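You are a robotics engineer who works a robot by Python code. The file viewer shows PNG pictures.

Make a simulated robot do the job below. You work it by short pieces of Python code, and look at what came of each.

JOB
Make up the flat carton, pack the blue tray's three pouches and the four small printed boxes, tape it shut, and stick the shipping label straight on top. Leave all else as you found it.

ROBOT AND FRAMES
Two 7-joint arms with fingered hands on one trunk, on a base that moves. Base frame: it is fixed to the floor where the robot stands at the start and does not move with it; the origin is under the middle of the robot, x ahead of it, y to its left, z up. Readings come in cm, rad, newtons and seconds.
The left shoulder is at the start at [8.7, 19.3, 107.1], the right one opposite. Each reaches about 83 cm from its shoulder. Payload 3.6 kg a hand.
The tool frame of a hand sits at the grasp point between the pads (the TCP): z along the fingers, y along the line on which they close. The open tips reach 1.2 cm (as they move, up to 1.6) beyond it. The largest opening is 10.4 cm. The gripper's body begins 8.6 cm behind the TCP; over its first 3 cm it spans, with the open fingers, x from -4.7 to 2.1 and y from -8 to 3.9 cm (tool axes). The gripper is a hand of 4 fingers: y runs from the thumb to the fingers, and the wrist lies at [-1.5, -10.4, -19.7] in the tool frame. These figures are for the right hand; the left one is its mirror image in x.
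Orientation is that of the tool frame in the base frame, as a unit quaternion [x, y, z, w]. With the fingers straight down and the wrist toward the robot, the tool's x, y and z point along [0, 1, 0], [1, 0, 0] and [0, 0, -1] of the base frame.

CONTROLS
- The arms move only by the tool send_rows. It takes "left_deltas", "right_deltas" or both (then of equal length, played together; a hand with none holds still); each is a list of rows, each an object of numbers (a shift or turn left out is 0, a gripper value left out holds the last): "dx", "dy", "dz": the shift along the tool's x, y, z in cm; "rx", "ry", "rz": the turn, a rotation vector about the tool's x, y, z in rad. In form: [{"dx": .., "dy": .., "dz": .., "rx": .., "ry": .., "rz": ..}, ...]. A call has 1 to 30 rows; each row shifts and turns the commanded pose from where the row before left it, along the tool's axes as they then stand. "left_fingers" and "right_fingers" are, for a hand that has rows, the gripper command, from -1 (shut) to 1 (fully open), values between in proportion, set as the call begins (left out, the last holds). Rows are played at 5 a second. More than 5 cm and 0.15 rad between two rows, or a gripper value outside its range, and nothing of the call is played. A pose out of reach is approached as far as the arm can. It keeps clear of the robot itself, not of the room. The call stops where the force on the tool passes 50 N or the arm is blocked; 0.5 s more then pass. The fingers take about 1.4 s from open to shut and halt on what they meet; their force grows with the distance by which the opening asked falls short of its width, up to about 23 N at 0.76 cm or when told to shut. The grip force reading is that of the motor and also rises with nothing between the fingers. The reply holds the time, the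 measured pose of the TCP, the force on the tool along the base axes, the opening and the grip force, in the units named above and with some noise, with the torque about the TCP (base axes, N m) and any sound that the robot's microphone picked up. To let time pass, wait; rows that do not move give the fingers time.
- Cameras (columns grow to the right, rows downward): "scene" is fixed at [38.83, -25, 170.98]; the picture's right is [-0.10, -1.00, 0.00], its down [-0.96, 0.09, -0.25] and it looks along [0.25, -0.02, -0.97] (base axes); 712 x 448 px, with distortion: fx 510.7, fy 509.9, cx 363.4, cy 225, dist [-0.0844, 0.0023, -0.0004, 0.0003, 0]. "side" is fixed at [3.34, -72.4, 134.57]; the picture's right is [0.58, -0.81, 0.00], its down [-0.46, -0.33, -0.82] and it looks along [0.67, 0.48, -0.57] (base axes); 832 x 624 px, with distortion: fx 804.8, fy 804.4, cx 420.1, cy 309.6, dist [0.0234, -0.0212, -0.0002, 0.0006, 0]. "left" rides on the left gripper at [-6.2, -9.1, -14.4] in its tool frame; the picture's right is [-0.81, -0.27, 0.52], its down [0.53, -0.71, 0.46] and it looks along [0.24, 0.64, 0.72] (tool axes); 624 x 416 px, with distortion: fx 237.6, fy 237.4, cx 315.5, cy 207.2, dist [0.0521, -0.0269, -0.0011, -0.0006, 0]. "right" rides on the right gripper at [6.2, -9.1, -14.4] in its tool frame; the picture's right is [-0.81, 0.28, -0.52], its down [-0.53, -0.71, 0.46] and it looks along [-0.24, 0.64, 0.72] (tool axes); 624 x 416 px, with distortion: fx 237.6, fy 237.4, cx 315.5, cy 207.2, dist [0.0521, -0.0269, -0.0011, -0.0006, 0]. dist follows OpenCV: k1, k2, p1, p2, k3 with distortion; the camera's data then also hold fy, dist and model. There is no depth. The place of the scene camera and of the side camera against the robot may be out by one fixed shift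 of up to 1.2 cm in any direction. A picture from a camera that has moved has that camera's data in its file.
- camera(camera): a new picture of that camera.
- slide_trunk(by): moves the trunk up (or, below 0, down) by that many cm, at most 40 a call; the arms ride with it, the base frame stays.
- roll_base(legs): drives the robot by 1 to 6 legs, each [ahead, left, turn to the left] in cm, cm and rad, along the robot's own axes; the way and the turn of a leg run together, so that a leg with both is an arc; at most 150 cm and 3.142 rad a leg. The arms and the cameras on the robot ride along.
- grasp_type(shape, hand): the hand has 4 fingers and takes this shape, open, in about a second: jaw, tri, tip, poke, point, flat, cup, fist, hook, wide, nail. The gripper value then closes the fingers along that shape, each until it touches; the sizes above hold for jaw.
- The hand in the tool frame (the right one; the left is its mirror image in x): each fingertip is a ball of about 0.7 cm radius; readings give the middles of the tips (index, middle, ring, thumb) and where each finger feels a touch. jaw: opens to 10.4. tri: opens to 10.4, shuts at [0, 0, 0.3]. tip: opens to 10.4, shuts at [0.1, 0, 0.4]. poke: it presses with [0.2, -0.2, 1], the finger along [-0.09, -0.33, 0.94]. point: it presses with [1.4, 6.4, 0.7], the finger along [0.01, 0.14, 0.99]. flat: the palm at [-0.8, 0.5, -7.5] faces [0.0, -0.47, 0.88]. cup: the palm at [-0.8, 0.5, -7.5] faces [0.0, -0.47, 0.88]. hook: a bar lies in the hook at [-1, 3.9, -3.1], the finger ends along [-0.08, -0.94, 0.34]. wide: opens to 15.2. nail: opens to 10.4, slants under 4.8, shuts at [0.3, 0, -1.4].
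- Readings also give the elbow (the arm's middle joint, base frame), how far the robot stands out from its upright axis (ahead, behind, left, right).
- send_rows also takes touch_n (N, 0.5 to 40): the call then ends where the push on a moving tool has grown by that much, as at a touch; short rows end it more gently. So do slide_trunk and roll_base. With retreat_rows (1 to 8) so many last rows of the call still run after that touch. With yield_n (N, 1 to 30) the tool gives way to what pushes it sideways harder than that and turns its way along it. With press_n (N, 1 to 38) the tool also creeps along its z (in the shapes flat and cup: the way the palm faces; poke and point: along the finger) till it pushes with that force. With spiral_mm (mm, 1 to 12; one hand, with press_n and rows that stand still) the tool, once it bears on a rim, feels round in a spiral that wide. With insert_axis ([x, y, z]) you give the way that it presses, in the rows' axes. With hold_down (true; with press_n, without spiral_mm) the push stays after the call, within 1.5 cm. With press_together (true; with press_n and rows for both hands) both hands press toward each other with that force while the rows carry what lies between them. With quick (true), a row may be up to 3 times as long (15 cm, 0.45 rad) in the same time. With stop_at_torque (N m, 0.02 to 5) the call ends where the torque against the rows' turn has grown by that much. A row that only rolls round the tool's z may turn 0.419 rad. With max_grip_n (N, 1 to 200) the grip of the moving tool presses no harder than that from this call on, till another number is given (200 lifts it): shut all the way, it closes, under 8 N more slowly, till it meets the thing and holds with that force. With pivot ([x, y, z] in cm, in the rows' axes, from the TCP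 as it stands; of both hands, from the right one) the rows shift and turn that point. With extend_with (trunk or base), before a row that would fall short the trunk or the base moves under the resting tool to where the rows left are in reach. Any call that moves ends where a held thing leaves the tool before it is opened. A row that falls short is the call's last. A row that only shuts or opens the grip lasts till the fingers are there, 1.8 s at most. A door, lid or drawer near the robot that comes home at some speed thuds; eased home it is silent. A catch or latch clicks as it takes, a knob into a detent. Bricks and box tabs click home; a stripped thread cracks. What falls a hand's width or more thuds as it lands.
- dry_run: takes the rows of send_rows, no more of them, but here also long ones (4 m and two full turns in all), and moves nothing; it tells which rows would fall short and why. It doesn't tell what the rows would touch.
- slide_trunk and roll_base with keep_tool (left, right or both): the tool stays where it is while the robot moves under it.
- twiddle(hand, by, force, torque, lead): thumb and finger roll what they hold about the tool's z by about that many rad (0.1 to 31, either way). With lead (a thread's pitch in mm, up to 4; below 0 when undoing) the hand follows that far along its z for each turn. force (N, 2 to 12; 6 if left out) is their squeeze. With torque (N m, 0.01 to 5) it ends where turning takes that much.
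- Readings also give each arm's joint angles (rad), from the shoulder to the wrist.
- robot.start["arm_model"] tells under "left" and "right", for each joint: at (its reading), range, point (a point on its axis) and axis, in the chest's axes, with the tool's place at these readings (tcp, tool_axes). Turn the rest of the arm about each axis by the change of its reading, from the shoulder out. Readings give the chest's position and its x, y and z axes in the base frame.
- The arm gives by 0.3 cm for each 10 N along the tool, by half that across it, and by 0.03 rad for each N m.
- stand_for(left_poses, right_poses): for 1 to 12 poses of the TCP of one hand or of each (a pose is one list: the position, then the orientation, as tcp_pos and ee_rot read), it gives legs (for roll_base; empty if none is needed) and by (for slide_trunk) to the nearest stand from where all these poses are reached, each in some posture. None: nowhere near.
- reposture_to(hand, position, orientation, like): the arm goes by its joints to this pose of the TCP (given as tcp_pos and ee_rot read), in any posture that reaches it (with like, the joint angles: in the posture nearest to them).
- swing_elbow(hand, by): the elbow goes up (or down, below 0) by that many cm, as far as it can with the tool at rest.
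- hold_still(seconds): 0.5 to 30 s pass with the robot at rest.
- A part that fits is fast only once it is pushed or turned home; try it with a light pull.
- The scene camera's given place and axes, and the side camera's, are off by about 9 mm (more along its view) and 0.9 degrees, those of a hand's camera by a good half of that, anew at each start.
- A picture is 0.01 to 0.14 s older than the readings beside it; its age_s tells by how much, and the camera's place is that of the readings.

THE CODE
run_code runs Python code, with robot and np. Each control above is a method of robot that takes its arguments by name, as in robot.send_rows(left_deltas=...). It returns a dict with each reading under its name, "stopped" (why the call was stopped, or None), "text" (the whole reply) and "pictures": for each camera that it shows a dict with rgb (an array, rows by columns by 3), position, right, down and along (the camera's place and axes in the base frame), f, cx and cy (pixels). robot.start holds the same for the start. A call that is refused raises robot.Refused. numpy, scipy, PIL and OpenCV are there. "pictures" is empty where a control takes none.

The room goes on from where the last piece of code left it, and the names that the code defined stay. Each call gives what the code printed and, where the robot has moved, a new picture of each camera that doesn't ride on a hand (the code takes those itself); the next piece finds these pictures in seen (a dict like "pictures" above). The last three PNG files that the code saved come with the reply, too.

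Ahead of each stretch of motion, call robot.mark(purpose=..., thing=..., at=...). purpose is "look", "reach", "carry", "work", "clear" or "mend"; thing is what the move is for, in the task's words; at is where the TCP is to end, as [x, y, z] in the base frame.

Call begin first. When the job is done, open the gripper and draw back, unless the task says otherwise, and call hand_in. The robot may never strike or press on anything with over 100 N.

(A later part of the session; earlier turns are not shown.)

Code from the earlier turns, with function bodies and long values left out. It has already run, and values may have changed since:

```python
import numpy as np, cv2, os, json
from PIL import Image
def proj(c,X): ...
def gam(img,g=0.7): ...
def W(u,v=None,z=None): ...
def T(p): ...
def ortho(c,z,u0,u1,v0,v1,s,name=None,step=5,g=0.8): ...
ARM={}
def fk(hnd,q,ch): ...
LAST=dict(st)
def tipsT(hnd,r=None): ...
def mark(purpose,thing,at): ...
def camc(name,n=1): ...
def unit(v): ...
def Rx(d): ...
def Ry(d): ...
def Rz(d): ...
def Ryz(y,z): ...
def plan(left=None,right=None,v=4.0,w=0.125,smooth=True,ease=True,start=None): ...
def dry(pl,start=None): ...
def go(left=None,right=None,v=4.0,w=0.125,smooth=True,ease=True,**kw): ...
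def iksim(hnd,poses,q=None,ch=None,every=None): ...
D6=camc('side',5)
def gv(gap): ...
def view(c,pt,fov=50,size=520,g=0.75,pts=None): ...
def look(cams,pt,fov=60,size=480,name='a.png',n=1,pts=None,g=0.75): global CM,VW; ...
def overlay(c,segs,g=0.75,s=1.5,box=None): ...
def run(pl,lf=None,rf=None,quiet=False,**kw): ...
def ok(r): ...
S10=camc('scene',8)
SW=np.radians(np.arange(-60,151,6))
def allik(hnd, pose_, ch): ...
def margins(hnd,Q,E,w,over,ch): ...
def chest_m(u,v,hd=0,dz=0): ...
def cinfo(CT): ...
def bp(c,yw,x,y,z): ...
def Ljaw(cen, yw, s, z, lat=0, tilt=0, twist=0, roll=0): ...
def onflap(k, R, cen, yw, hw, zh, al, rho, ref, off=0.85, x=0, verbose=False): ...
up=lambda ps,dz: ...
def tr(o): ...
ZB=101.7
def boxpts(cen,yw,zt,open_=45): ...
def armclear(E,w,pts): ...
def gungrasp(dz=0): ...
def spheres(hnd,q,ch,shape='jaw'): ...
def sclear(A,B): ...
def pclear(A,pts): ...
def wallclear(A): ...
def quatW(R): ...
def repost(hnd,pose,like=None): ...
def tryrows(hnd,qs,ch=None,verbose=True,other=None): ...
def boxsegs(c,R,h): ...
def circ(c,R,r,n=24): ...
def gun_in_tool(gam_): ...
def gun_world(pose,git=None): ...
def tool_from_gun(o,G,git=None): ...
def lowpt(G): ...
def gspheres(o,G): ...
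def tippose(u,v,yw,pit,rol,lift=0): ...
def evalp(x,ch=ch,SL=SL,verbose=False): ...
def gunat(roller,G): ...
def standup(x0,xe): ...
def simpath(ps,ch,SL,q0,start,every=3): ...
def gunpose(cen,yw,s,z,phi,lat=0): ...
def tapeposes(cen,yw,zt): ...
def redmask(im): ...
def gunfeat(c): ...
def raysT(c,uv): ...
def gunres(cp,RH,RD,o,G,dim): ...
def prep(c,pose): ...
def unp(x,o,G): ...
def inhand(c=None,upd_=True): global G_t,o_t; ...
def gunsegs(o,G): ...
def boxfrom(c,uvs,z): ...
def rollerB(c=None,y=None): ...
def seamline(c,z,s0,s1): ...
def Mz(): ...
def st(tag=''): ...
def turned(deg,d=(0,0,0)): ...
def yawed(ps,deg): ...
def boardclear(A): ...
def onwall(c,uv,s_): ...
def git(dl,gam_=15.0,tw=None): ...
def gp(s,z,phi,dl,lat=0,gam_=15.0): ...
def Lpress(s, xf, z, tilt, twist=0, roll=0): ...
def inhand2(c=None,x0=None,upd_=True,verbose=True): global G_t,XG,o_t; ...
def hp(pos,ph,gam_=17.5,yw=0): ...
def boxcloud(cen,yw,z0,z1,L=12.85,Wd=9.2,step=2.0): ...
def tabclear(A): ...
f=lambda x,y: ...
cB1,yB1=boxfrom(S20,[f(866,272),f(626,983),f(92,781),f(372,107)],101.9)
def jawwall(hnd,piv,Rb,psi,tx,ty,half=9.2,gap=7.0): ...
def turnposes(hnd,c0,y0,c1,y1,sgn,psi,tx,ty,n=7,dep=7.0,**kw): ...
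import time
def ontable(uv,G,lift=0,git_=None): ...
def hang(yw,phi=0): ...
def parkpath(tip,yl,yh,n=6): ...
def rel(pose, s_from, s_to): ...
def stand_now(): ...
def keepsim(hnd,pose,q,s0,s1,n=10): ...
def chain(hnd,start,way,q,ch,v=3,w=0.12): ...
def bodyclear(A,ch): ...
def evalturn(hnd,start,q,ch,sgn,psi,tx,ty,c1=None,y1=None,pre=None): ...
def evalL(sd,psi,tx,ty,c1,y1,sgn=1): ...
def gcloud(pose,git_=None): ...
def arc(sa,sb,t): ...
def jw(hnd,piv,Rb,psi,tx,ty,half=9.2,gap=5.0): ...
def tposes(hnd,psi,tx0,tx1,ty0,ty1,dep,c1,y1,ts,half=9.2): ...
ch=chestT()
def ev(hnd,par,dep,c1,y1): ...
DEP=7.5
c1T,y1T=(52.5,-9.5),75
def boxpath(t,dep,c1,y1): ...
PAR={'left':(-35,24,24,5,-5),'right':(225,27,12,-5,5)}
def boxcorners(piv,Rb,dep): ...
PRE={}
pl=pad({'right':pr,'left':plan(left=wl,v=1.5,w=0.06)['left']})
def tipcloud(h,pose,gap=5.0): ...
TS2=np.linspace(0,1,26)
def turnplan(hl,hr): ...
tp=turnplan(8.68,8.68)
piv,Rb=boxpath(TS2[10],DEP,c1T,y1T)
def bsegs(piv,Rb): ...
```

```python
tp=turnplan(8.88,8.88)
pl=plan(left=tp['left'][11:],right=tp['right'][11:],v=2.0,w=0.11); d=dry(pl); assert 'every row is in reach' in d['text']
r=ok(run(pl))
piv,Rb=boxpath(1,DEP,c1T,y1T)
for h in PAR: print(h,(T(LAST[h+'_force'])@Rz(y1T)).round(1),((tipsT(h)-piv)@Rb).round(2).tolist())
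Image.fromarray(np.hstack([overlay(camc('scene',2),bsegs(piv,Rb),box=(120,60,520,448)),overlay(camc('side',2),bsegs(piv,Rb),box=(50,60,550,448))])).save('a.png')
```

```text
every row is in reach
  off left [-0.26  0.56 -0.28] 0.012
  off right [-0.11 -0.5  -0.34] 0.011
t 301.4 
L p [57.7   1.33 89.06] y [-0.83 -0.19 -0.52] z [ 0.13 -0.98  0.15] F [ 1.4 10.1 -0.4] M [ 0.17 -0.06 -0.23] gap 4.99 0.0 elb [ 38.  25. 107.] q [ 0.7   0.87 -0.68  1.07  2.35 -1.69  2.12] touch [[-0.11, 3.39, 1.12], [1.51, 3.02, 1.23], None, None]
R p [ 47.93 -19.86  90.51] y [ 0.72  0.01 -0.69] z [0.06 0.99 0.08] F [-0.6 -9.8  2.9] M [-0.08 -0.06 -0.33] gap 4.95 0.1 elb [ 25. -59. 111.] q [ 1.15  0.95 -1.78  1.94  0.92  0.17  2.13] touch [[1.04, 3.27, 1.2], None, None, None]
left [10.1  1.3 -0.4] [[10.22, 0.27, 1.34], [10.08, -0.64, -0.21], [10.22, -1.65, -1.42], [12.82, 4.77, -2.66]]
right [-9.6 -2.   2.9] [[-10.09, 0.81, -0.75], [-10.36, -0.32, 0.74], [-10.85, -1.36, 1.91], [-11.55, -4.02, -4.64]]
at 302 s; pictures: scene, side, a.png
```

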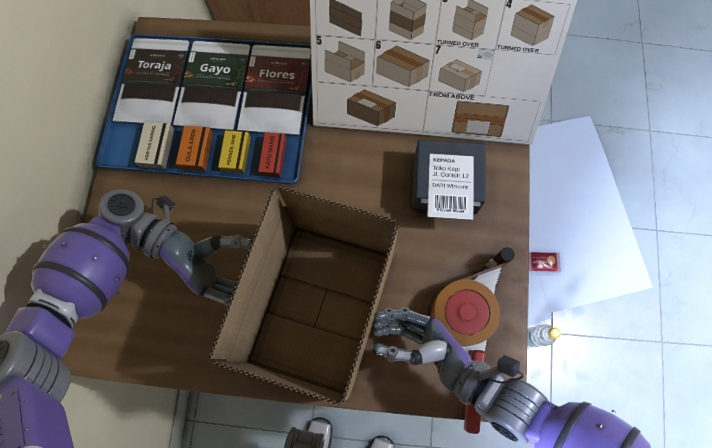

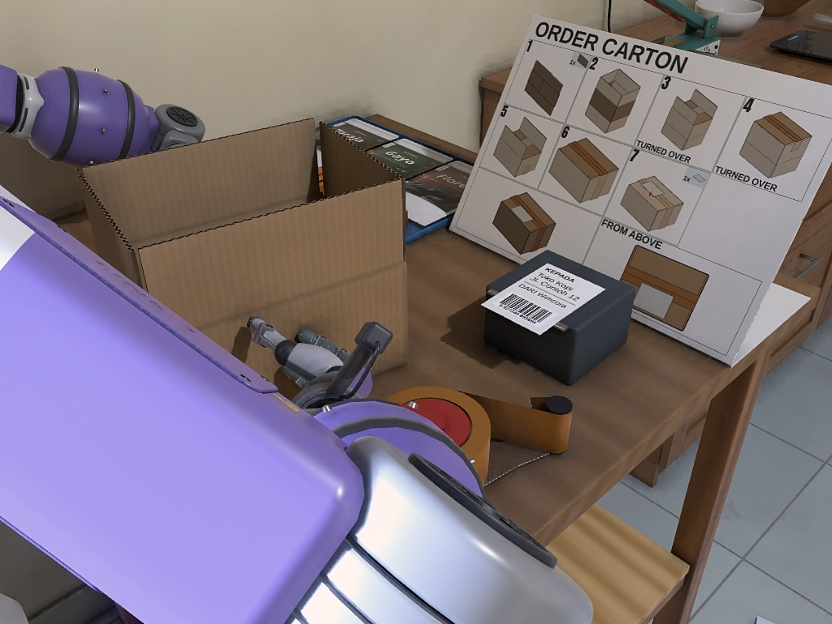

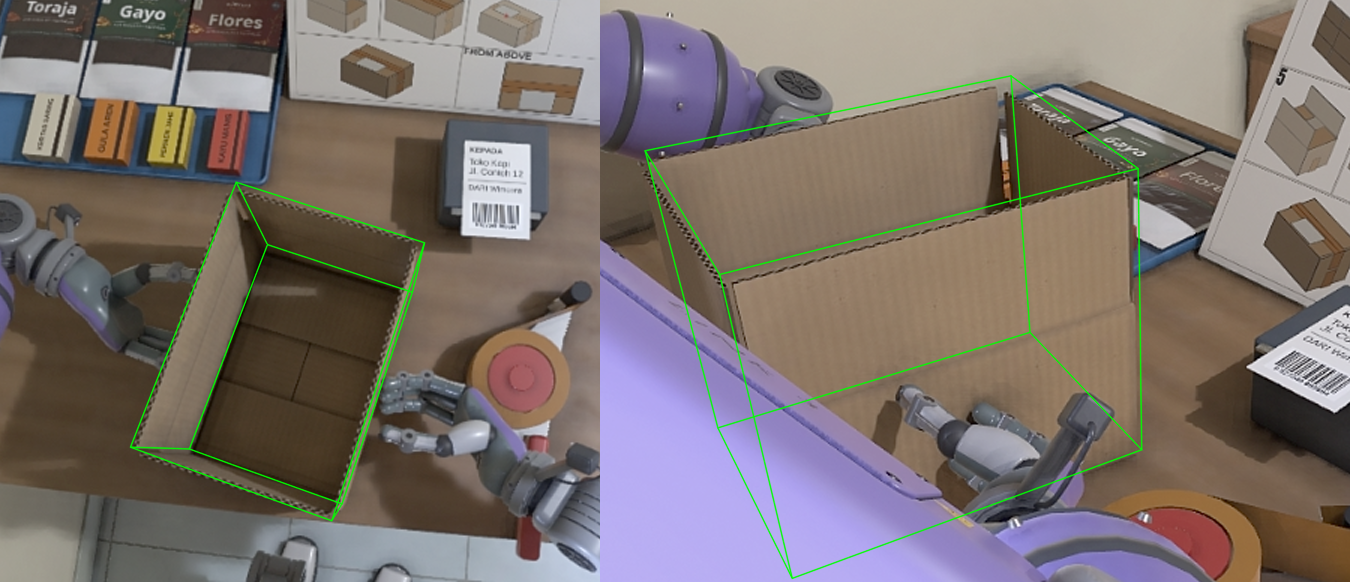

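```python
S21=camc('scene',6); D21=camc('side',6); L21=camc('left',4); R21=camc('right',4)
ortho(S21,82,72,110,-6,40,22,'a.png')
Image.fromarray(np.hstack([gam(L21['rgb'],0.75),gam(R21['rgb'],0.75)])).resize((1872,624),Image.BICUBIC).save('b.png')
look([D6,S10 if isinstance(S10,dict) else S21],[92,16,82],[22,40],900,'c.png')
```

```text
at 302 s; pictures: a.png, b.png, c.png
```

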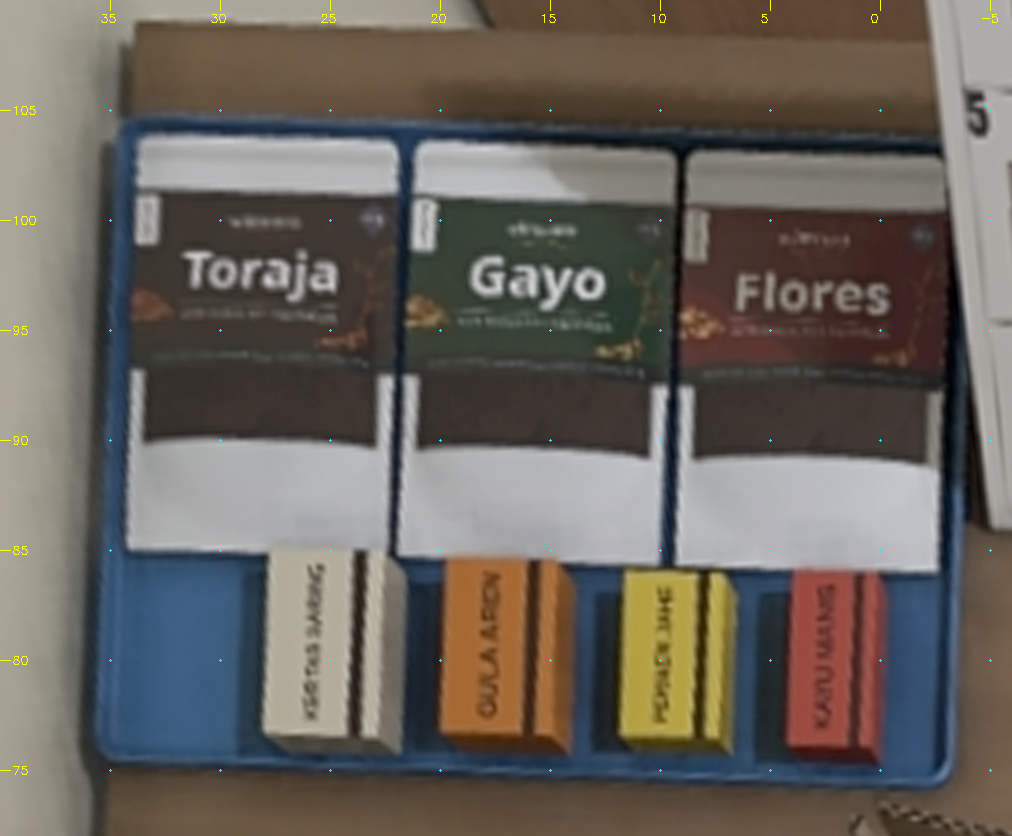

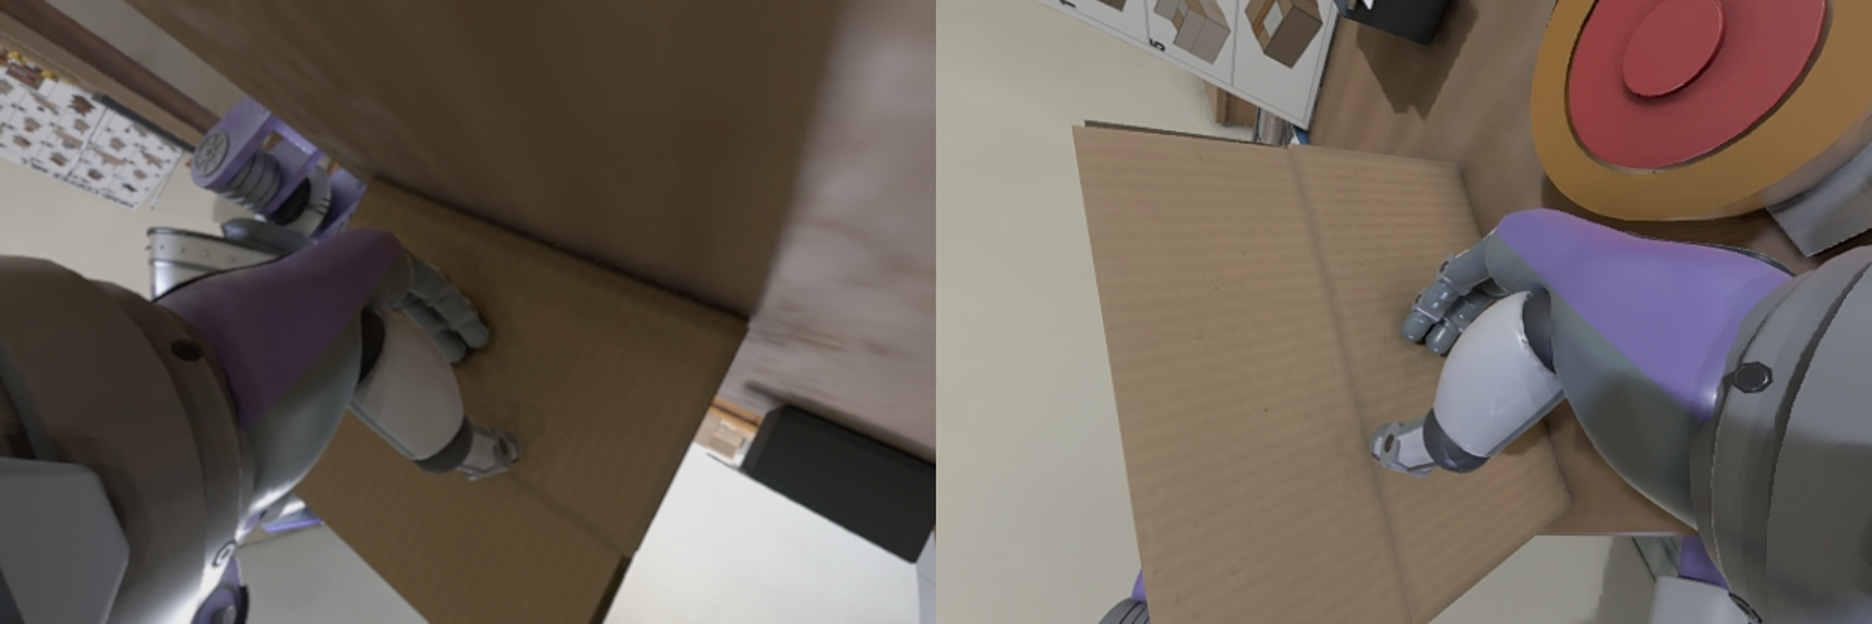

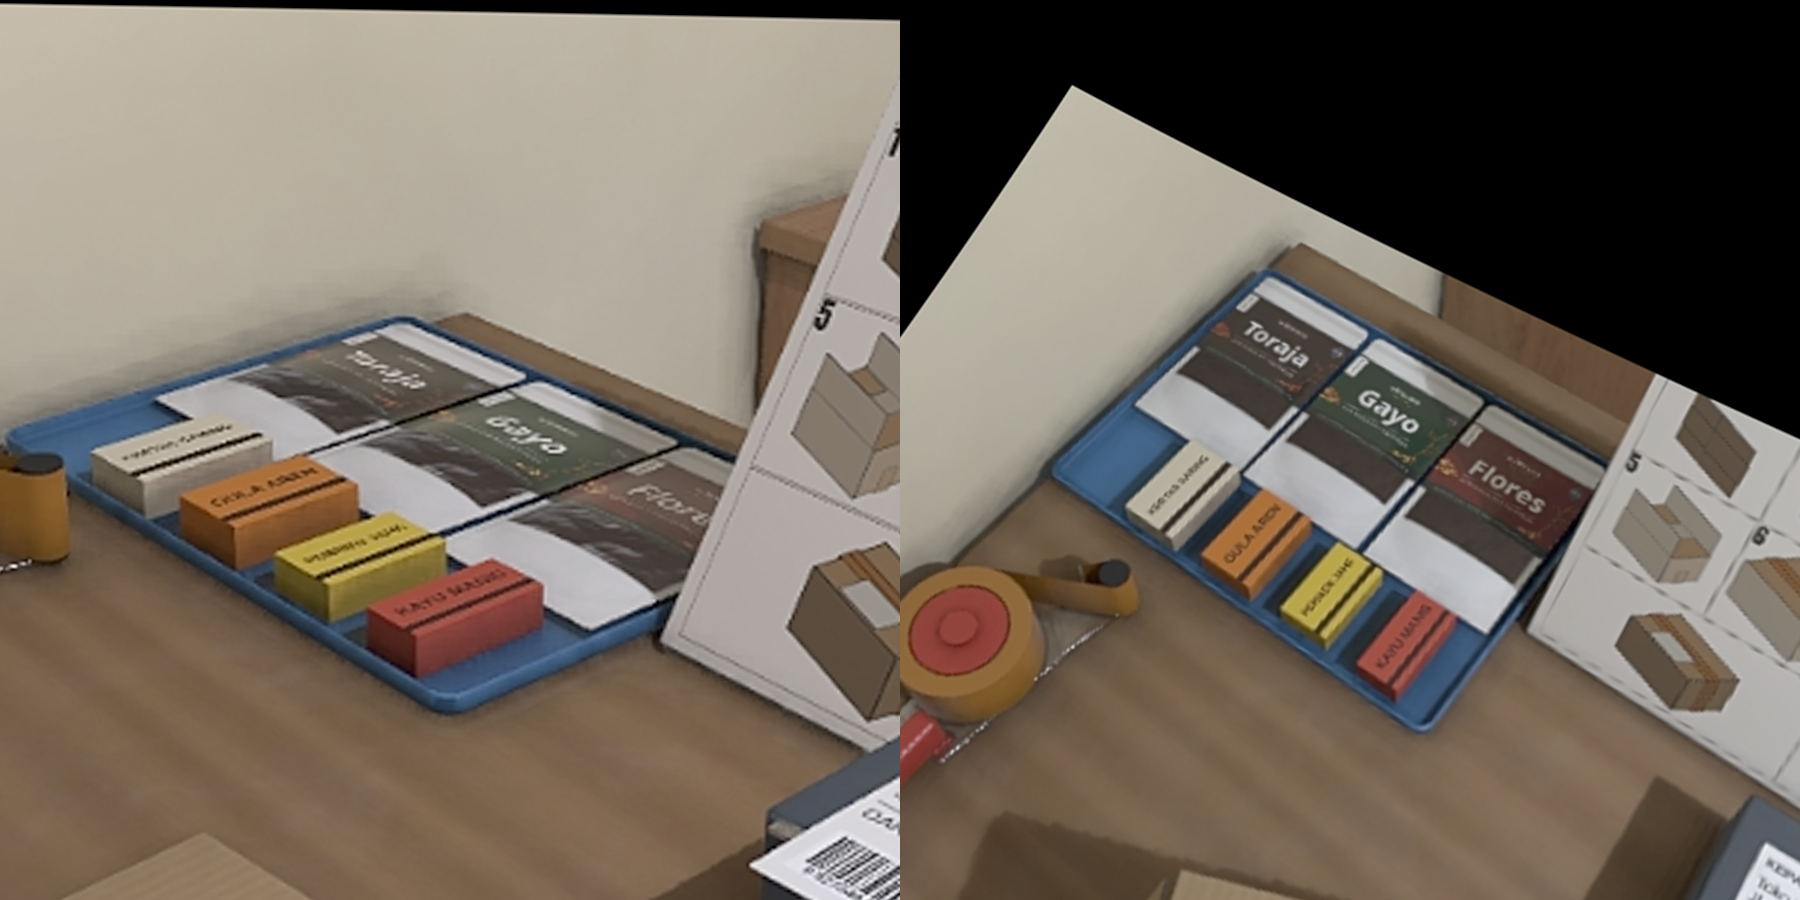

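```python
def zoomv(c,pt,fov,size=900,g=0.75,pts=None): return view(c,pt,fov,size,g,pts)
V1=zoomv(D6,[86,6,82],12); V2=zoomv(S21,[86,6,82],16)
Image.fromarray(np.hstack([V1['rgb'],V2['rgb']])).save('a.png')
V3=zoomv(D6,[86,22,82],12); V4=zoomv(S21,[86,22,82],16)
Image.fromarray(np.hstack([V3['rgb'],V4['rgb']])).save('b.png')
```

```text
at 302 s; pictures: a.png, b.png
```

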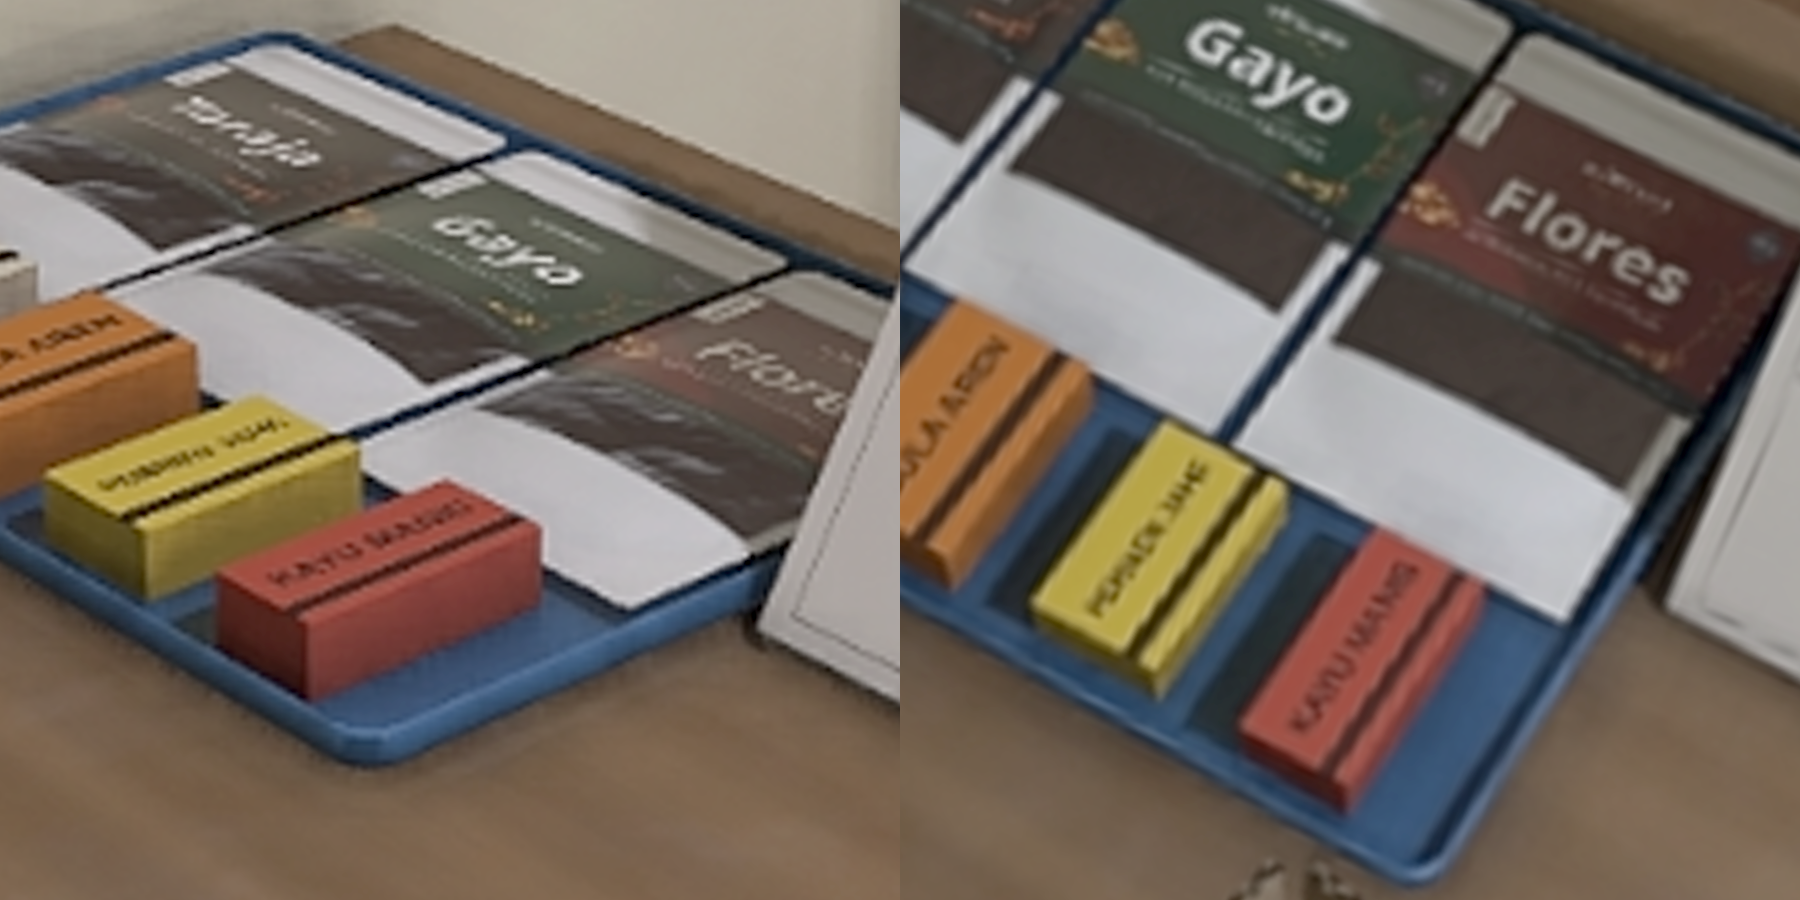

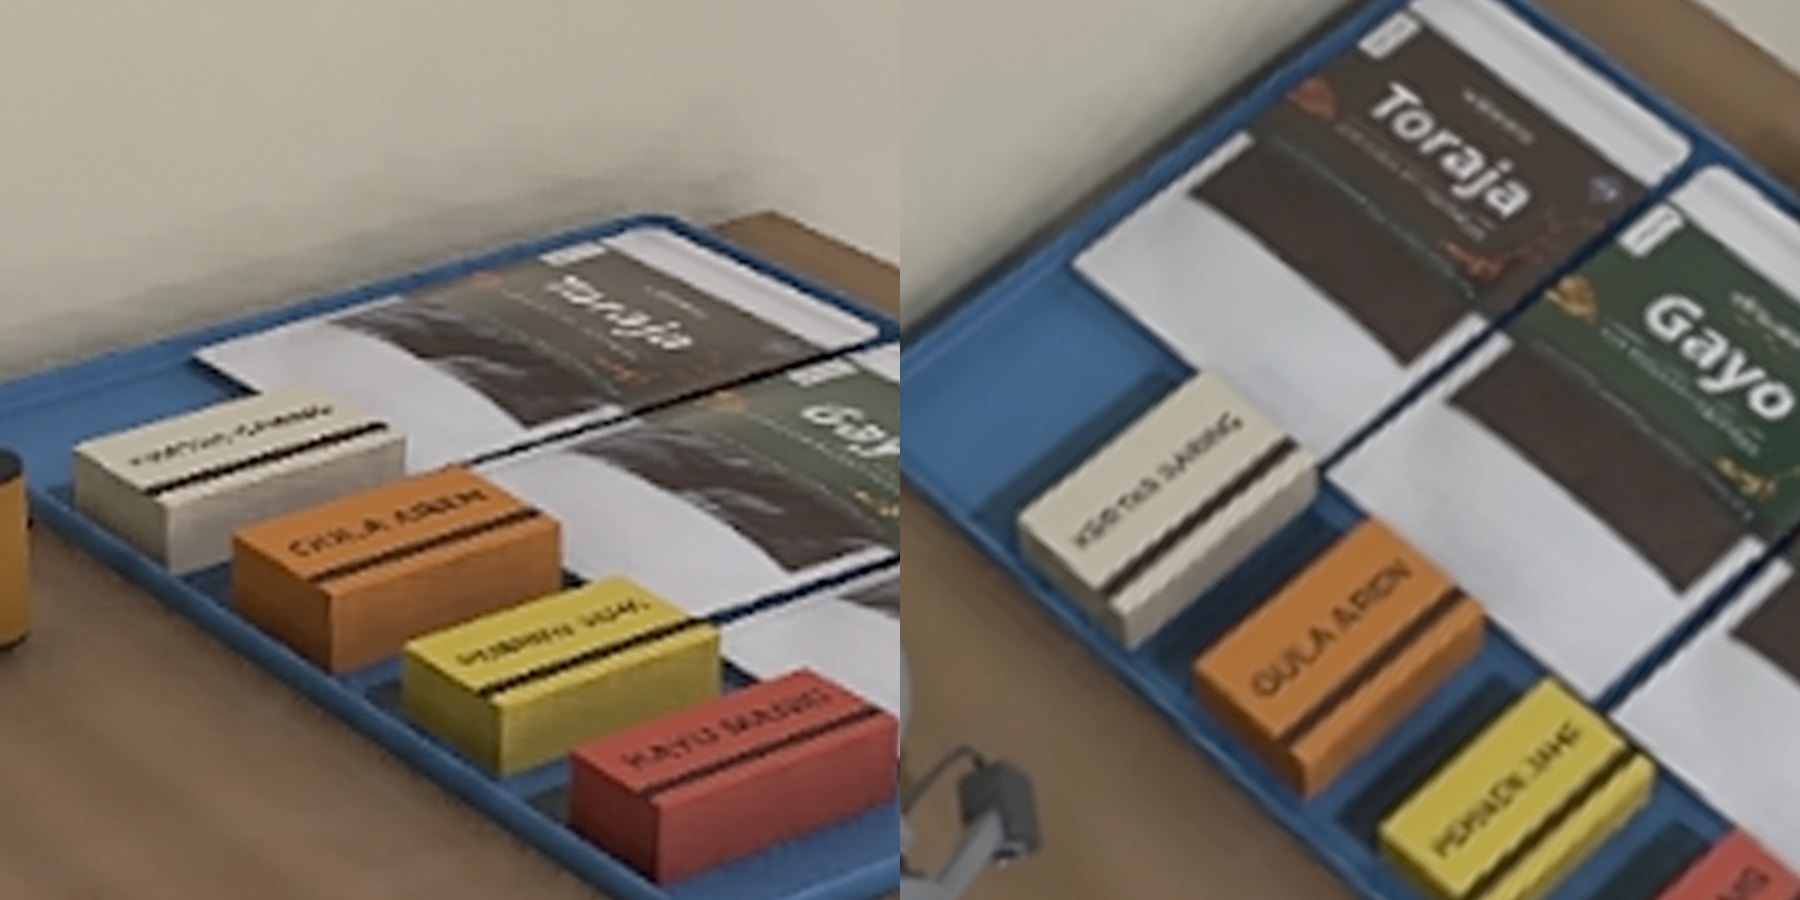

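```python
def t2(Va,a,Vb,b):
    p=tr([(Va,np.array(a,float)),(Vb,np.array([b[0]-900,b[1]],float))]); e=[np.linalg.norm(proj(V,W(p))[0]-uv) for V,uv in((Va,a),(Vb,[b[0]-900,b[1]]))]; return p,max(e)
M={'red top nl':(V1,(215,572),V2,(1241,722)),'red top nr':(V1,(306,622),V2,(1341,779)),'red top fr':(V1,(542,523),V2,(1480,585)),'red top fl':(V1,(447,478),V2,(1378,527)),'red bot nr':(V1,(308,700),V2,(1346,811)),
'yel top nl':(V1,(43,468),V2,(1031,600)),'yel top nr':(V1,(145,525),V2,(1152,668)),'yel top fr':(V1,(361,443),V2,(1286,487)),'yel top fl':(V1,(265,395),V2,(1167,420)),'yel bot nr':(V1,(147,598),V2,(1160,697)),
'or top nl':(V3,(232,534),V4,(1195,662)),'or top nr':(V3,(330,592),V4,(1299,752)),'or top fr':(V3,(561,519),V4,(1480,604)),'or top fl':(V3,(463,465),V4,(1369,518)),'or bot nr':(V3,(332,675),V4,(1310,798)),
'cr top nl':(V3,(73,445),V4,(1018,515)),'cr top nr':(V3,(165,500),V4,(1119,607)),'cr top fr':(V3,(405,432),V4,(1310,457)),'cr top fl':(V3,(312,382),V4,(1202,371)),'cr bot nr':(V3,(168,572),V4,(1131,648)),
'flo nr':(V1,(629,610),V2,(1564,621)),'gayo win nr':(V1,(428,386),V2,(1279,314)),'flo win nr':(V1,(749,543),V2,(1626,491)),'gayo y':(V1,(520,268),V2,(1281,100)),'flo F':(V1,(700,355),V2,(1492,212)),'gayo far r':(V1,(787,265),V2,(1511,25)),
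'tor nl':(V3,(193,354),V4,(1072,264)),'tor win nr':(V3,(530,428),V4,(1410,367)),'tor far r':(V3,(878,329),V4,(1690,152)),'tray corner':(V1,(370,748),V2,(1415,875))}
TR={}
for k,a in M.items(): TR[k],e=t2(*a); print(k,TR[k].round(2),'e %.0f'%e)
```

```text
red top nl [76.02  4.08 82.61] e 2
red top nr [75.96  0.57 82.56] e 0
red top fr [83.51 -0.05 82.88] e 3
red top fl [83.71  3.68 82.77] e 0
red bot nr [75.89  0.41 80.42] e 2
yel top nl [76.35 11.61 82.7 ] e 0
yel top nr [76.25  7.25 82.67] e 0
yel top fr [83.52  6.85 82.74] e 0
yel top fl [83.91 11.34 82.46] e 2
yel bot nr [76.27  7.19 80.53] e 2
or top nl [76.46 19.67 82.82] e 2
or top nr [76.48 15.12 82.74] e 0
or top fr [84.14 14.53 82.97] e 1
or top fl [84.17 19.22 82.96] e 5
or bot nr [76.33 14.68 80.42] e 4
cr top nl [76.4  27.68 82.78] e 2
cr top nr [76.28 22.82 82.78] e 0
cr top fr [84.53 22.32 82.85] e 1
cr top fl [84.65 27.3  82.75] e 4
cr bot nr [76.2  22.5  80.64] e 3
flo nr [84.52 -2.41 80.9 ] e 1
gayo win nr [89.66 10.74 81.08] e 1
flo win nr [89.52 -1.99 80.91] e 1
gayo y [97.1  14.84 81.14] e 4
flo F [96.46  6.53 81.3 ] e 1
gayo far r [103.7    9.73  80.93] e 1
tor nl [85.47 34.72 81.03] e 0
tor win nr [90.19 23.24 81.16] e 2
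tor far r [103.77  22.26  81.32] e 0
tray corner [75.22 -2.47 80.49] e 4
at 302 s; pictures: none, as the robot has not moved
```

```python
print([l for l in LAST['text'].split('\n') if 'stand' in l or 'out' in l][:4])
f=lambda x,y:(120+(x+.5)/1.5-.5,60+(y+.5)/1.5-.5)
cC,yC=np.array([52.3,-9.6]),74.5
def shell(cen,yw,ztop=101.6,z0=82,L=12.75,Wd=9.1):
    P=[(x,s,z) for z in np.arange(ztop,z0,-1.5) for x,s in [(x,sg*L) for x in np.linspace(-Wd,Wd,15) for sg in(-1,1)]+[(sg*Wd,s) for s in np.linspace(-L,L,21) for sg in(-1,1)]]
    return np.array([cen[0],cen[1],0])+np.array(P)@Rz(yw).T
SH=shell(cC,yC)
def sph2(hnd,q,ch,gap=None):
    p,R,pts,ax=fk(hnd,q,ch); m=np.array([1 if hnd=='right' else -1,1,1]); out=[]; w=pts[5]; e=pts[3]; d=unit(e-w)
    for t in(0,0.33,0.66): out.append(np.r_[pts[1]+t*(e-pts[1]),6.0])
    out.append(np.r_[e,6.5])
    for l,r_ in((0,4.8),(4,4.8),(9.5,6.6),(12,7.0),(15,6.6),(21,5.6)): out.append(np.r_[w+l*d,r_])
    h=(gap or 5)/2+0.75
    for x in [(-1.3,-6,-14,4.0),(-1.2,-2,-9.5,3.6),(6.2,-9.1,-14.4,2.2),(-1,1.5,-7,3.0),(0.6,h+0.3,-3.5,1.2),(-2.8,h+0.3,-3.5,1.2),(0,-h-0.5,-3.5,1.4),(0.5,-5.5,-8,2.4),(0,-h,0.3,0.7),(0.6,h,0.3,0.7),(-2.8,h,0,0.7)]: out.append(np.r_[p+R@(np.array(x[:3])*m),x[3]])
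    return np.array(out)
def Rlen(yw,tilt=0,roll=0): return Rz(yw)@Ry(tilt)@Rx(roll)@Ryz([1,0,0],[0,0,-1])      # y ahead; tilt>0 brings the wrist ahead
def Rwid(yw,roll=0,pitch=0): return Rz(yw)@Ry(-pitch)@Rx(roll)@Ryz([0,-1,0],[0,0,-1])    # y to the right; roll>0 brings the wrist to the right; pitch>0 toward the robot
print((Rlen(0,15)@[1.5,-10.4,-19.7]).round(1),(Rwid(0,15,10)@[1.5,-10.4,-19.7]).round(1))
GR={'cream':(np.array([80.5,24.6,82.0]),Rlen(-3.5,-3)),'orange':(np.array([80.3,16.7,82.0]),Rlen(-3.5,-3)),'yellow':(np.array([80,8.9,82.0]),Rlen(-3.5,-3)),'red':(np.array([79.8,1.7,82.0]),Rlen(-3.5,-3)),
'redW':(np.array([79.2,2.07,81.6]),Rwid(-3.5,0,15)),'pouch':(np.array([81.7,16,80.8]),Rwid(-3.5,0,12)),'pouch2':(np.array([81.7,10,80.8]),Rwid(-3.5,0,12)),
'putL':(bp(cC,yC,-2,-6,83.5),Rlen(-15.5,15)),'putW':(bp(cC,yC,-2.5,-3,83.5),Rwid(-15.5,15,0)),'putP':(bp(cC,yC,-0.5,2,86),Rwid(-15.5,15,0))}
for sd in [(15,-12.8,-12.3,-1.8),(17,-4,-10,-1.8),(17,-4,-10,-8),(16,-4,-22,-4),(16,-4,-22,-10),(17,0,0,-8)]:
    ch=chest_m(*sd); print(sd,'shoulder',(ch[0]+ch[1]@ARM['left']['pt'][1]).round(0))
    for k,ps in GR.items():
        Q,E,w,ov=allik('left',ps,ch); m=margins('left',Q,E,w,ov,ch); good=[]
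        for i in range(len(SW)):
            if m[i].max()>0.1 and abs(np.degrees(SW[i]))<130:
                A=sph2('left',Q[i,m[i].argmax()],ch,12.5 if k.startswith('pouch') or k=='putP' else 8 if k in('cream','orange','yellow','red','putL') else 5); good.append((round(np.degrees(SW[i])),round(min(pclear(A,SH),wallclear(A)),1)))
        print('   ',k,'over %.1f q4 %.2f'%(ov,Q[0,0,3]),good[::2])
```

```text
30, np.float64(5.8)), (42, np.float64(5.8)), (54, np.float64(4.5)), (66, np.float64(2.5)), (78, np.float64(1.2)), (90, np.float64(0.8)), (102, np.float64(1.1)), (114, np.float64(2.3)), (126, np.float64(4.3))]
    red over 0.0 q4 1.53 [(-30, np.float64(-5.1)), (-18, np.float64(-4.1)), (-6, np.float64(-2.4)), (6, np.float64(0.4)), (18, np.float64(0.4)), (30, np.float64(0.4)), (42, np.float64(0.4)), (54, np.float64(0.4)), (66, np.float64(0.4)), (78, np.float64(0.4)), (90, np.float64(0.4)), (102, np.float64(0.4)), (114, np.float64(0.4)), (126, np.float64(0.4))]
    redW over 0.0 q4 1.14 [(-60, np.float64(-2.7)), (-48, np.float64(-4.3)), (-36, np.float64(-3.2)), (-24, np.float64(-1.0)), (-12, np.float64(1.5)), (0, np.float64(4.2)), (12, np.float64(7.0)), (24, np.float64(9.0)), (36, np.float64(9.3)), (48, np.float64(8.7)), (60, np.float64(6.9)), (72, np.float64(5.7)), (84, np.float64(5.1)), (96, np.float64(5.1)), (108, np.float64(5.6)), (120, np.float64(6.8))]
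    pouch over 0.0 q4 0.62 [(-60, np.float64(5.4)), (-48, np.float64(5.4)), (-36, np.float64(5.4)), (-24, np.float64(5.4)), (-12, np.float64(5.4)), (0, np.float64(5.4)), (12, np.float64(5.4)), (24, np.float64(5.4)), (36, np.float64(5.0)), (48, np.float64(4.6)), (60, np.float64(4.3)), (72, np.float64(4.1)), (84, np.float64(3.9)), (96, np.float64(3.9)), (108, np.float64(4.0)), (120, np.float64(4.3))]
    pouch2 over 0.0 q4 0.78 [(-60, np.float64(4.3)), (-48, np.float64(4.5)), (-36, np.float64(5.2)), (-24, np.float64(6.3)), (-12, np.float64(7.7)), (0, np.float64(9.1)), (12, np.float64(10.2)), (24, np.float64(9.9)), (36, np.float64(9.2)), (48, np.float64(8.3)), (60, np.float64(7.3)), (72, np.float64(6.5)), (84, np.float64(6.2)), (96, np.float64(6.1)), (108, np.float64(6.5)), (120, np.float64(7.2))]
    putL over 0.0 q4 1.95 [(6, np.float64(-5.7)), (18, np.float64(-4.8)), (30, np.float64(-5.2)), (42, np.float64(-5.7)), (54, np.float64(-6.5)), (66, np.float64(-5.0)), (78, np.float64(-3.4)), (90, np.float64(-2.0)), (102, np.float64(-1.2)), (114, np.float64(-1.2)), (126, np.float64(-1.2))]
    putW over 0.0 q4 1.87 [(18, np.float64(-5.0)), (30, np.float64(-6.0)), (42, np.float64(-6.0)), (54, np.float64(-5.1)), (66, np.float64(-3.8)), (78, np.float64(-2.6)), (90, np.float64(-1.3)), (102, np.float64(-0.0)), (114, np.float64(0.4)), (126, np.float64(0.4))]
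    putP over 0.0 q4 2.12 [(36, np.float64(-4.7)), (48, np.float64(-3.3)), (60, np.float64(-1.9)), (72, np.float64(-0.5)), (84, np.float64(-0.3)), (96, np.float64(-0.3)), (108, np.float64(-0.3)), (120, np.float64(-0.3))]
(16, -4, -22, -10) shoulder [ 29.  11. 117.]
    cream over 0.0 q4 1.60 [(-60, np.float64(-2.7)), (-48, np.float64(-1.0)), (-36, np.float64(1.2)), (-24, np.float64(3.7)), (-12, np.float64(5.5)), (0, np.float64(5.5)), (12, np.float64(5.0)), (24, np.float64(3.5)), (36, np.float64(0.9))]
    orange over 0.0 q4 1.71 [(-60, np.float64(-3.7)), (-48, np.float64(-5.4)), (-36, np.float64(-4.5)), (-24, np.float64(-1.4)), (-12, np.float64(2.3)), (0, np.float64(6.4)), (12, np.float64(9.1)), (24, np.float64(7.6)), (36, np.float64(3.9)), (48, np.float64(0.8))]
    yellow over 0.0 q4 1.76 [(-36, np.float64(-4.1)), (-24, np.float64(-5.8)), (-12, np.float64(-2.3)), (0, np.float64(2.1)), (12, np.float64(5.8)), (24, np.float64(5.8)), (36, np.float64(5.8)), (48, np.float64(4.4)), (60, np.float64(1.8)), (114, np.float64(0.5)), (126, np.float64(2.7))]
    red over 0.0 q4 1.73 [(-24, np.float64(-6.0)), (-12, np.float64(-5.6)), (0, np.float64(-1.8)), (12, np.float64(0.4)), (24, np.float64(0.4)), (36, np.float64(0.4)), (48, np.float64(0.4)), (60, np.float64(0.4)), (72, np.float64(0.4)), (84, np.float64(0.4)), (96, np.float64(0.4)), (108, np.float64(0.4)), (120, np.float64(0.4))]
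    redW over 0.0 q4 1.38 [(-60, np.float64(-4.0)), (-48, np.float64(-5.5)), (-36, np.float64(-4.8)), (-24, np.float64(-2.1)), (-12, np.float64(1.0)), (0, np.float64(3.3)), (12, np.float64(5.6)), (24, np.float64(7.8)), (36, np.float64(9.2)), (48, np.float64(6.6)), (60, np.float64(4.5)), (72, np.float64(3.0)), (84, np.float64(2.3)), (96, np.float64(2.3)), (108, np.float64(3.0)), (120, np.float64(4.4))]
    pouch over 0.0 q4 0.99 [(-60, np.float64(4.1)), (-48, np.float64(4.4)), (-36, np.float64(4.9)), (-24, np.float64(5.4)), (-12, np.float64(5.4)), (0, np.float64(5.4)), (12, np.float64(5.4)), (24, np.float64(4.6)), (36, np.float64(3.8)), (48, np.float64(3.1)), (60, np.float64(2.0)), (72, np.float64(1.1)), (84, np.float64(0.7)), (96, np.float64(0.7)), (108, np.float64(1.2)), (120, np.float64(2.2))]
    pouch2 over 0.0 q4 1.10 [(-60, np.float64(-0.6)), (-48, np.float64(0.7)), (-36, np.float64(2.1)), (-24, np.float64(3.1)), (-12, np.float64(4.6)), (0, np.float64(6.3)), (12, np.float64(8.1)), (24, np.float64(9.1)), (36, np.float64(7.2)), (48, np.float64(5.2)), (60, np.float64(3.7)), (72, np.float64(2.6)), (84, np.float64(2.1)), (96, np.float64(2.1)), (108, np.float64(2.7)), (120, np.float64(3.8))]
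    putL over 0.0 q4 2.11 [(0, np.float64(-4.7)), (66, np.float64(-5.9)), (78, np.float64(-4.7)), (90, np.float64(-3.3)), (102, np.float64(-1.7)), (114, np.float64(-1.2)), (126, np.float64(-1.2))]
    putW over 0.0 q4 2.03 [(42, np.float64(-5.9)), (54, np.float64(-5.9)), (66, np.float64(-4.9)), (78, np.float64(-3.5)), (90, np.float64(-2.2)), (102, np.float64(-0.8)), (114, np.float64(0.4)), (126, np.float64(0.4))]
    putP over 0.0 q4 2.27 [(48, np.float64(-4.5)), (60, np.float64(-2.9)), (72, np.float64(-1.4)), (84, np.float64(-0.3)), (96, np.float64(-0.3)), (108, np.float64(-0.3)), (120, np.float64(-0.3))]
(17, 0, 0, -8) shoulder [ 23.  19. 119.]
    cream over 0.0 q4 1.35 [(-42, np.float64(3.5)), (-30, np.float64(5.5)), (-18, np.float64(5.5)), (-6, np.float64(5.5)), (6, np.float64(4.4)), (18, np.float64(3.1))]
    orange over 0.0 q4 1.40 [(-24, np.float64(3.0)), (-12, np.float64(6.4)), (0, np.float64(10.0)), (12, np.float64(8.9)), (24, np.float64(5.5)), (36, np.float64(2.4))]
    yellow over 0.0 q4 1.38 [(-12, np.float64(2.5)), (0, np.float64(5.8)), (12, np.float64(5.8)), (24, np.float64(5.8)), (36, np.float64(5.8)), (48, np.float64(4.3)), (60, np.float64(2.2)), (72, np.float64(0.7)), (114, np.float64(1.1)), (126, np.float64(2.8))]
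    red over 0.0 q4 1.29 [(0, np.float64(0.4)), (12, np.float64(0.4)), (24, np.float64(0.4)), (36, np.float64(0.4)), (48, np.float64(0.4)), (60, np.float64(0.4)), (72, np.float64(0.4)), (84, np.float64(0.4)), (96, np.float64(0.4)), (108, np.float64(0.4)), (120, np.float64(0.4))]
    redW over 0.0 q4 0.87 [(-24, np.float64(3.5)), (-12, np.float64(5.4)), (0, np.float64(7.4)), (12, np.float64(9.3)), (24, np.float64(9.3)), (36, np.float64(9.3)), (48, np.float64(8.1)), (60, np.float64(6.9)), (72, np.float64(6.0)), (84, np.float64(5.5)), (96, np.float64(5.5)), (108, np.float64(5.9)), (120, np.float64(6.7))]
    pouch over 0.2 q4 0.20 []
    pouch2 over 0.0 q4 0.37 [(-60, np.float64(10.8)), (-48, np.float64(10.7)), (-36, np.float64(10.5)), (-24, np.float64(10.3)), (-12, np.float64(10.1)), (0, np.float64(9.9)), (12, np.float64(9.6)), (24, np.float64(9.4)), (36, np.float64(9.2)), (48, np.float64(9.0)), (60, np.float64(8.9)), (72, np.float64(8.7)), (84, np.float64(8.6)), (96, np.float64(8.6)), (108, np.float64(8.7)), (120, np.float64(8.9))]
    putL over 0.0 q4 1.67 [(18, np.float64(-4.5)), (30, np.float64(-5.3)), (42, np.float64(-5.7)), (54, np.float64(-6.5)), (66, np.float64(-5.5)), (78, np.float64(-4.1)), (90, np.float64(-2.5)), (102, np.float64(-1.2)), (114, np.float64(-1.2)), (126, np.float64(-1.2))]
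    putW over 0.0 q4 1.58 [(18, np.float64(-5.6)), (30, np.float64(-6.2)), (42, np.float64(-6.0)), (54, np.float64(-5.4)), (66, np.float64(-4.3)), (78, np.float64(-3.1)), (90, np.float64(-1.9)), (102, np.float64(-0.7)), (114, np.float64(0.4)), (126, np.float64(0.4))]
    putP over 0.0 q4 1.87 [(36, np.float64(-5.0)), (48, np.float64(-3.7)), (60, np.float64(-2.4)), (72, np.float64(-1.0)), (84, np.float64(-0.3)), (96, np.float64(-0.3)), (108, np.float64(-0.3)), (120, np.float64(-0.3))]
at 302 s; pictures: none, as the robot has not moved
```

```python
def qat(hnd,ps,ch,sws):
    Q,E,w,ov=allik(hnd,ps,ch); m=margins(hnd,Q,E,w,ov,ch); out=[]
    for sw in sws:
        i=np.argmin(np.abs(np.degrees(SW)-sw)); b=m[i].argmax(); out.append((Q[i,b],m[i,b],b))
    return out
t0=time.time()
for sd in [(15,-12.8,-12.3,-1.8),(16,-10,-20,1.5)]:
    ch=chest_m(*sd); print(sd,'shoulder',(ch[0]+ch[1]@ARM['left']['pt'][1]).round(0))
    for k,ps in GR.items():
        if k.startswith('put'): continue
        print('  ',k,[(round(float(m),2),int(b),round(float(min(pclear(sph2('left',q,ch,8),SH),wallclear(sph2('left',q,ch,8)))),1)) for q,m,b in qat('left',ps,ch,[18,42,66,90])])
    for name,P_ in [('L s-7 t28 z85',(bp(cC,yC,-2,-7,85),Rlen(-15.5,28))),('L s-7 t28 r15 z85',(bp(cC,yC,-1,-7,85),Rlen(-15.5,28,15))),('L s-5 t38 z85.5',(bp(cC,yC,-2,-5,85.5),Rlen(-15.5,38))),('L s0 t38',(bp(cC,yC,-2,0,85.5),Rlen(-15.5,38))),
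                    ('W s-6 r28 z84.5',(bp(cC,yC,-3.5,-6,84.5),Rwid(-15.5,28,-4))),('W s0 r35',(bp(cC,yC,-3,0,84.5),Rwid(-15.5,35,-10))),('P s0 r25 z87',(bp(cC,yC,-0.3,0,87),Rwid(-15.5,25,-4))),('P s2 r25 z89',(bp(cC,yC,-0.3,2,89),Rwid(-15.5,25,0)))]:
        g=12.5 if name[0]=='P' else 8 if name[0]=='L' else 5
        print('  ',name,[(round(float(m),2),int(b),round(float(pclear(sph2('left',q,ch,g)[:10],SH)),1)) for q,m,b in qat('left',P_,ch,[18,42,66,90])],'hand %.1f'%pclear(sph2('left',qat('left',P_,ch,[66])[0][0],ch,g)[10:],SH))
print(time.time()-t0)
```

```text
(15, -12.8, -12.3, -1.8) shoulder [ 23.   5. 126.]
   cream [(0.52, 0, 5.5), (0.5, 0, 5.4), (0.45, 0, 4.4), (0.43, 0, 4.0)]
   orange [(0.88, 0, 7.2), (0.96, 0, 10.7), (0.69, 0, 7.4), (0.58, 0, 6.1)]
   yellow [(0.76, 0, 4.0), (0.99, 0, 5.8), (0.87, 0, 5.8), (0.76, 0, 5.8)]
   red [(0.66, 0, 0.2), (0.89, 0, 0.4), (1.08, 0, 0.4), (1.02, 0, 0.4)]
   redW [(0.58, 0, 4.9), (0.58, 0, 7.3), (0.58, 0, 9.3), (0.58, 0, 9.3)]
   pouch [(-5.63, 0, 7.3), (-5.63, 0, 7.3), (-5.63, 0, 7.3), (-5.63, 0, 7.3)]
   pouch2 [(-3.91, 0, 10.2), (-3.91, 0, 10.2), (-3.91, 0, 10.3), (-3.91, 0, 10.3)]
   L s-7 t28 z85 [(0.13, 0, -4.7), (0.22, 0, -4.2), (0.4, 1, -2.0), (0.65, 1, 0.9)] hand -1.7
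   L s-7 t28 r15 z85 [(0.1, 0, -4.4), (0.1, 0, -3.9), (0.23, 1, -1.7), (0.44, 1, 1.3)] hand -1.6
   L s-5 t38 z85.5 [(-0.01, 0, -3.0), (0.1, 1, -4.2), (0.3, 1, -1.6), (0.57, 1, 1.1)] hand -0.9
   L s0 t38 [(-0.08, 0, -3.6), (0.04, 1, -4.6), (0.26, 1, -2.3), (0.55, 1, 0.9)] hand -0.9
   W s-6 r28 z84.5 [(0.03, 0, -2.9), (0.18, 1, -4.1), (0.4, 1, -1.8), (0.68, 0, 0.9)] hand -1.9
   W s0 r35 [(-0.13, 1, -4.7), (-0.0, 1, -3.3), (0.23, 1, -2.1), (0.53, 0, 0.6)] hand -1.9
   P s0 r25 z87 [(-0.11, 1, -3.5), (0.09, 1, -4.2), (0.37, 1, -1.0), (0.69, 0, 2.3)] hand -0.4
   P s2 r25 z89 [(-0.15, 1, -4.9), (0.05, 1, -3.3), (0.34, 1, 0.3), (0.68, 0, 3.9)] hand -0.3
(16, -10, -20, 1.5) shoulder [ 26.   7. 129.]
   cream [(0.52, 0, 5.5), (0.47, 0, 4.8), (0.39, 0, 3.6), (0.34, 0, 3.1)]
   orange [(0.86, 0, 8.2), (0.86, 0, 9.4), (0.55, 0, 5.7), (0.43, 0, 4.3)]
   yellow [(0.76, 0, 4.9), (1.0, 0, 5.8), (0.76, 0, 5.8), (0.63, 0, 5.8)]
   red [(0.67, 0, 0.4), (0.91, 0, 0.4), (1.04, 0, 0.4), (0.92, 0, 0.4)]
   redW [(0.73, 0, 6.1), (0.84, 0, 9.3), (0.84, 0, 9.3), (0.84, 1, 9.3)]
   pouch [(-4.35, 0, 6.8), (-4.35, 0, 6.8), (-4.35, 0, 6.8), (-4.35, 0, 6.8)]
   pouch2 [(-2.77, 0, 12.1), (-2.77, 0, 12.1), (-2.77, 0, 12.0), (-2.77, 0, 12.0)]
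   L s-7 t28 z85 [(0.22, 0, -4.8), (0.29, 0, -3.4), (0.45, 0, -1.4), (0.68, 0, 1.4)] hand -1.7
   L s-7 t28 r15 z85 [(0.18, 0, -4.5), (0.17, 0, -3.6), (0.27, 0, -1.0), (0.46, 1, 1.7)] hand -1.6
   L s-5 t38 z85.5 [(0.07, 0, -3.2), (0.17, 1, -2.9), (0.36, 1, -1.0), (0.61, 1, 1.6)] hand -0.9
   L s0 t38 [(0.02, 0, -3.3), (0.12, 1, -3.9), (0.32, 1, -1.6), (0.59, 1, 1.3)] hand -0.9
   W s-6 r28 z84.5 [(0.12, 0, -2.9), (0.25, 1, -3.4), (0.47, 1, -1.1), (0.73, 0, 1.3)] hand -1.9
   W s0 r35 [(-0.03, 0, -5.0), (0.08, 1, -3.9), (0.3, 1, -1.5), (0.58, 0, 0.8)] hand -1.9
   P s0 r25 z87 [(-0.01, 1, -3.3), (0.17, 1, -3.0), (0.43, 0, -0.3), (0.74, 0, 2.6)] hand -0.4
   P s2 r25 z89 [(-0.04, 1, -3.6), (0.14, 1, -2.1), (0.4, 0, 1.1), (0.71, 0, 4.3)] hand -0.3
4.280215740203857
at 302 s; pictures: none, as the robot has not moved
```

```python
print(LAST['text'][-900:])
print([k for k in robot.start.keys()])
print(stand_now())
ortho(S21,8,10,70,-45,25,14,'a.png')
```

```text
7, -1.686, 2.115]
left_elbow: [40.99, 18.98, 106.56]
right_tcp_pos: [44.33, -26.96, 90.51]
right_ee_rot: [0.649, 0.196, 0.358, -0.642]
right_force: [-2.1, -9.6, 2.9]
right_moment: [-0.09, -0.05, -0.33]
right_finger_gap: 4.95
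right_grasp_force: 0.1
right_shape: jaw
right_fingertips: [[0.73, 3.06, 0.45], [-1.14, 3.25, 0.29], [-2.74, 3.25, -0.08], [0.05, -3.27, 0.29]]
right_touch: [[1.04, 3.27, 1.2], -, -, -]
right_joint angles: [1.15, 0.953, -1.782, 1.941, 0.923, 0.171, 2.129]
right_elbow: [15.2, -62.3, 111.27]
left joints allow a turn about the tool's z of: [3.84, -0.349]
right joints allow a turn about the tool's z of: [0.524, -2.793]
trunk travel left (down, up): [-48.2, 5.4]
robot x, y, heading: [12.83, -14.95, -0.369]
stands out: [46.8, 26.0, 52.1, 50.0]
chest position: [15.1, -16.02, 126.33]
chest axes: [[0.8863, -0.3361, -0.3187], [0.3546, 0.935, -0.0001], [0.2981, -0.1129, 0.9478]]
['stopped', 'text', 'clock', 'left_tcp_pos', 'left_ee_rot', 'left_force', 'left_moment', 'left_finger_gap', 'left_grasp_force', 'left_shape', 'left_fingertips', 'left_joint angles', 'left_elbow', 'right_tcp_pos', 'right_ee_rot', 'right_force', 'right_moment', 'right_finger_gap', 'right_grasp_force', 'right_shape', 'right_fingertips', 'right_joint angles', 'right_elbow', 'trunk travel left (down, up)', 'robot x, y, heading', 'stands out', 'chest position', 'chest axes', 'pictures', 'arm_model']
(np.float64(14.966108386405644), np.float64(-12.811206023101757), np.float64(-12.342142640327376), np.float64(-1.8399999999999892))
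at 302 s; pictures: a.png
```

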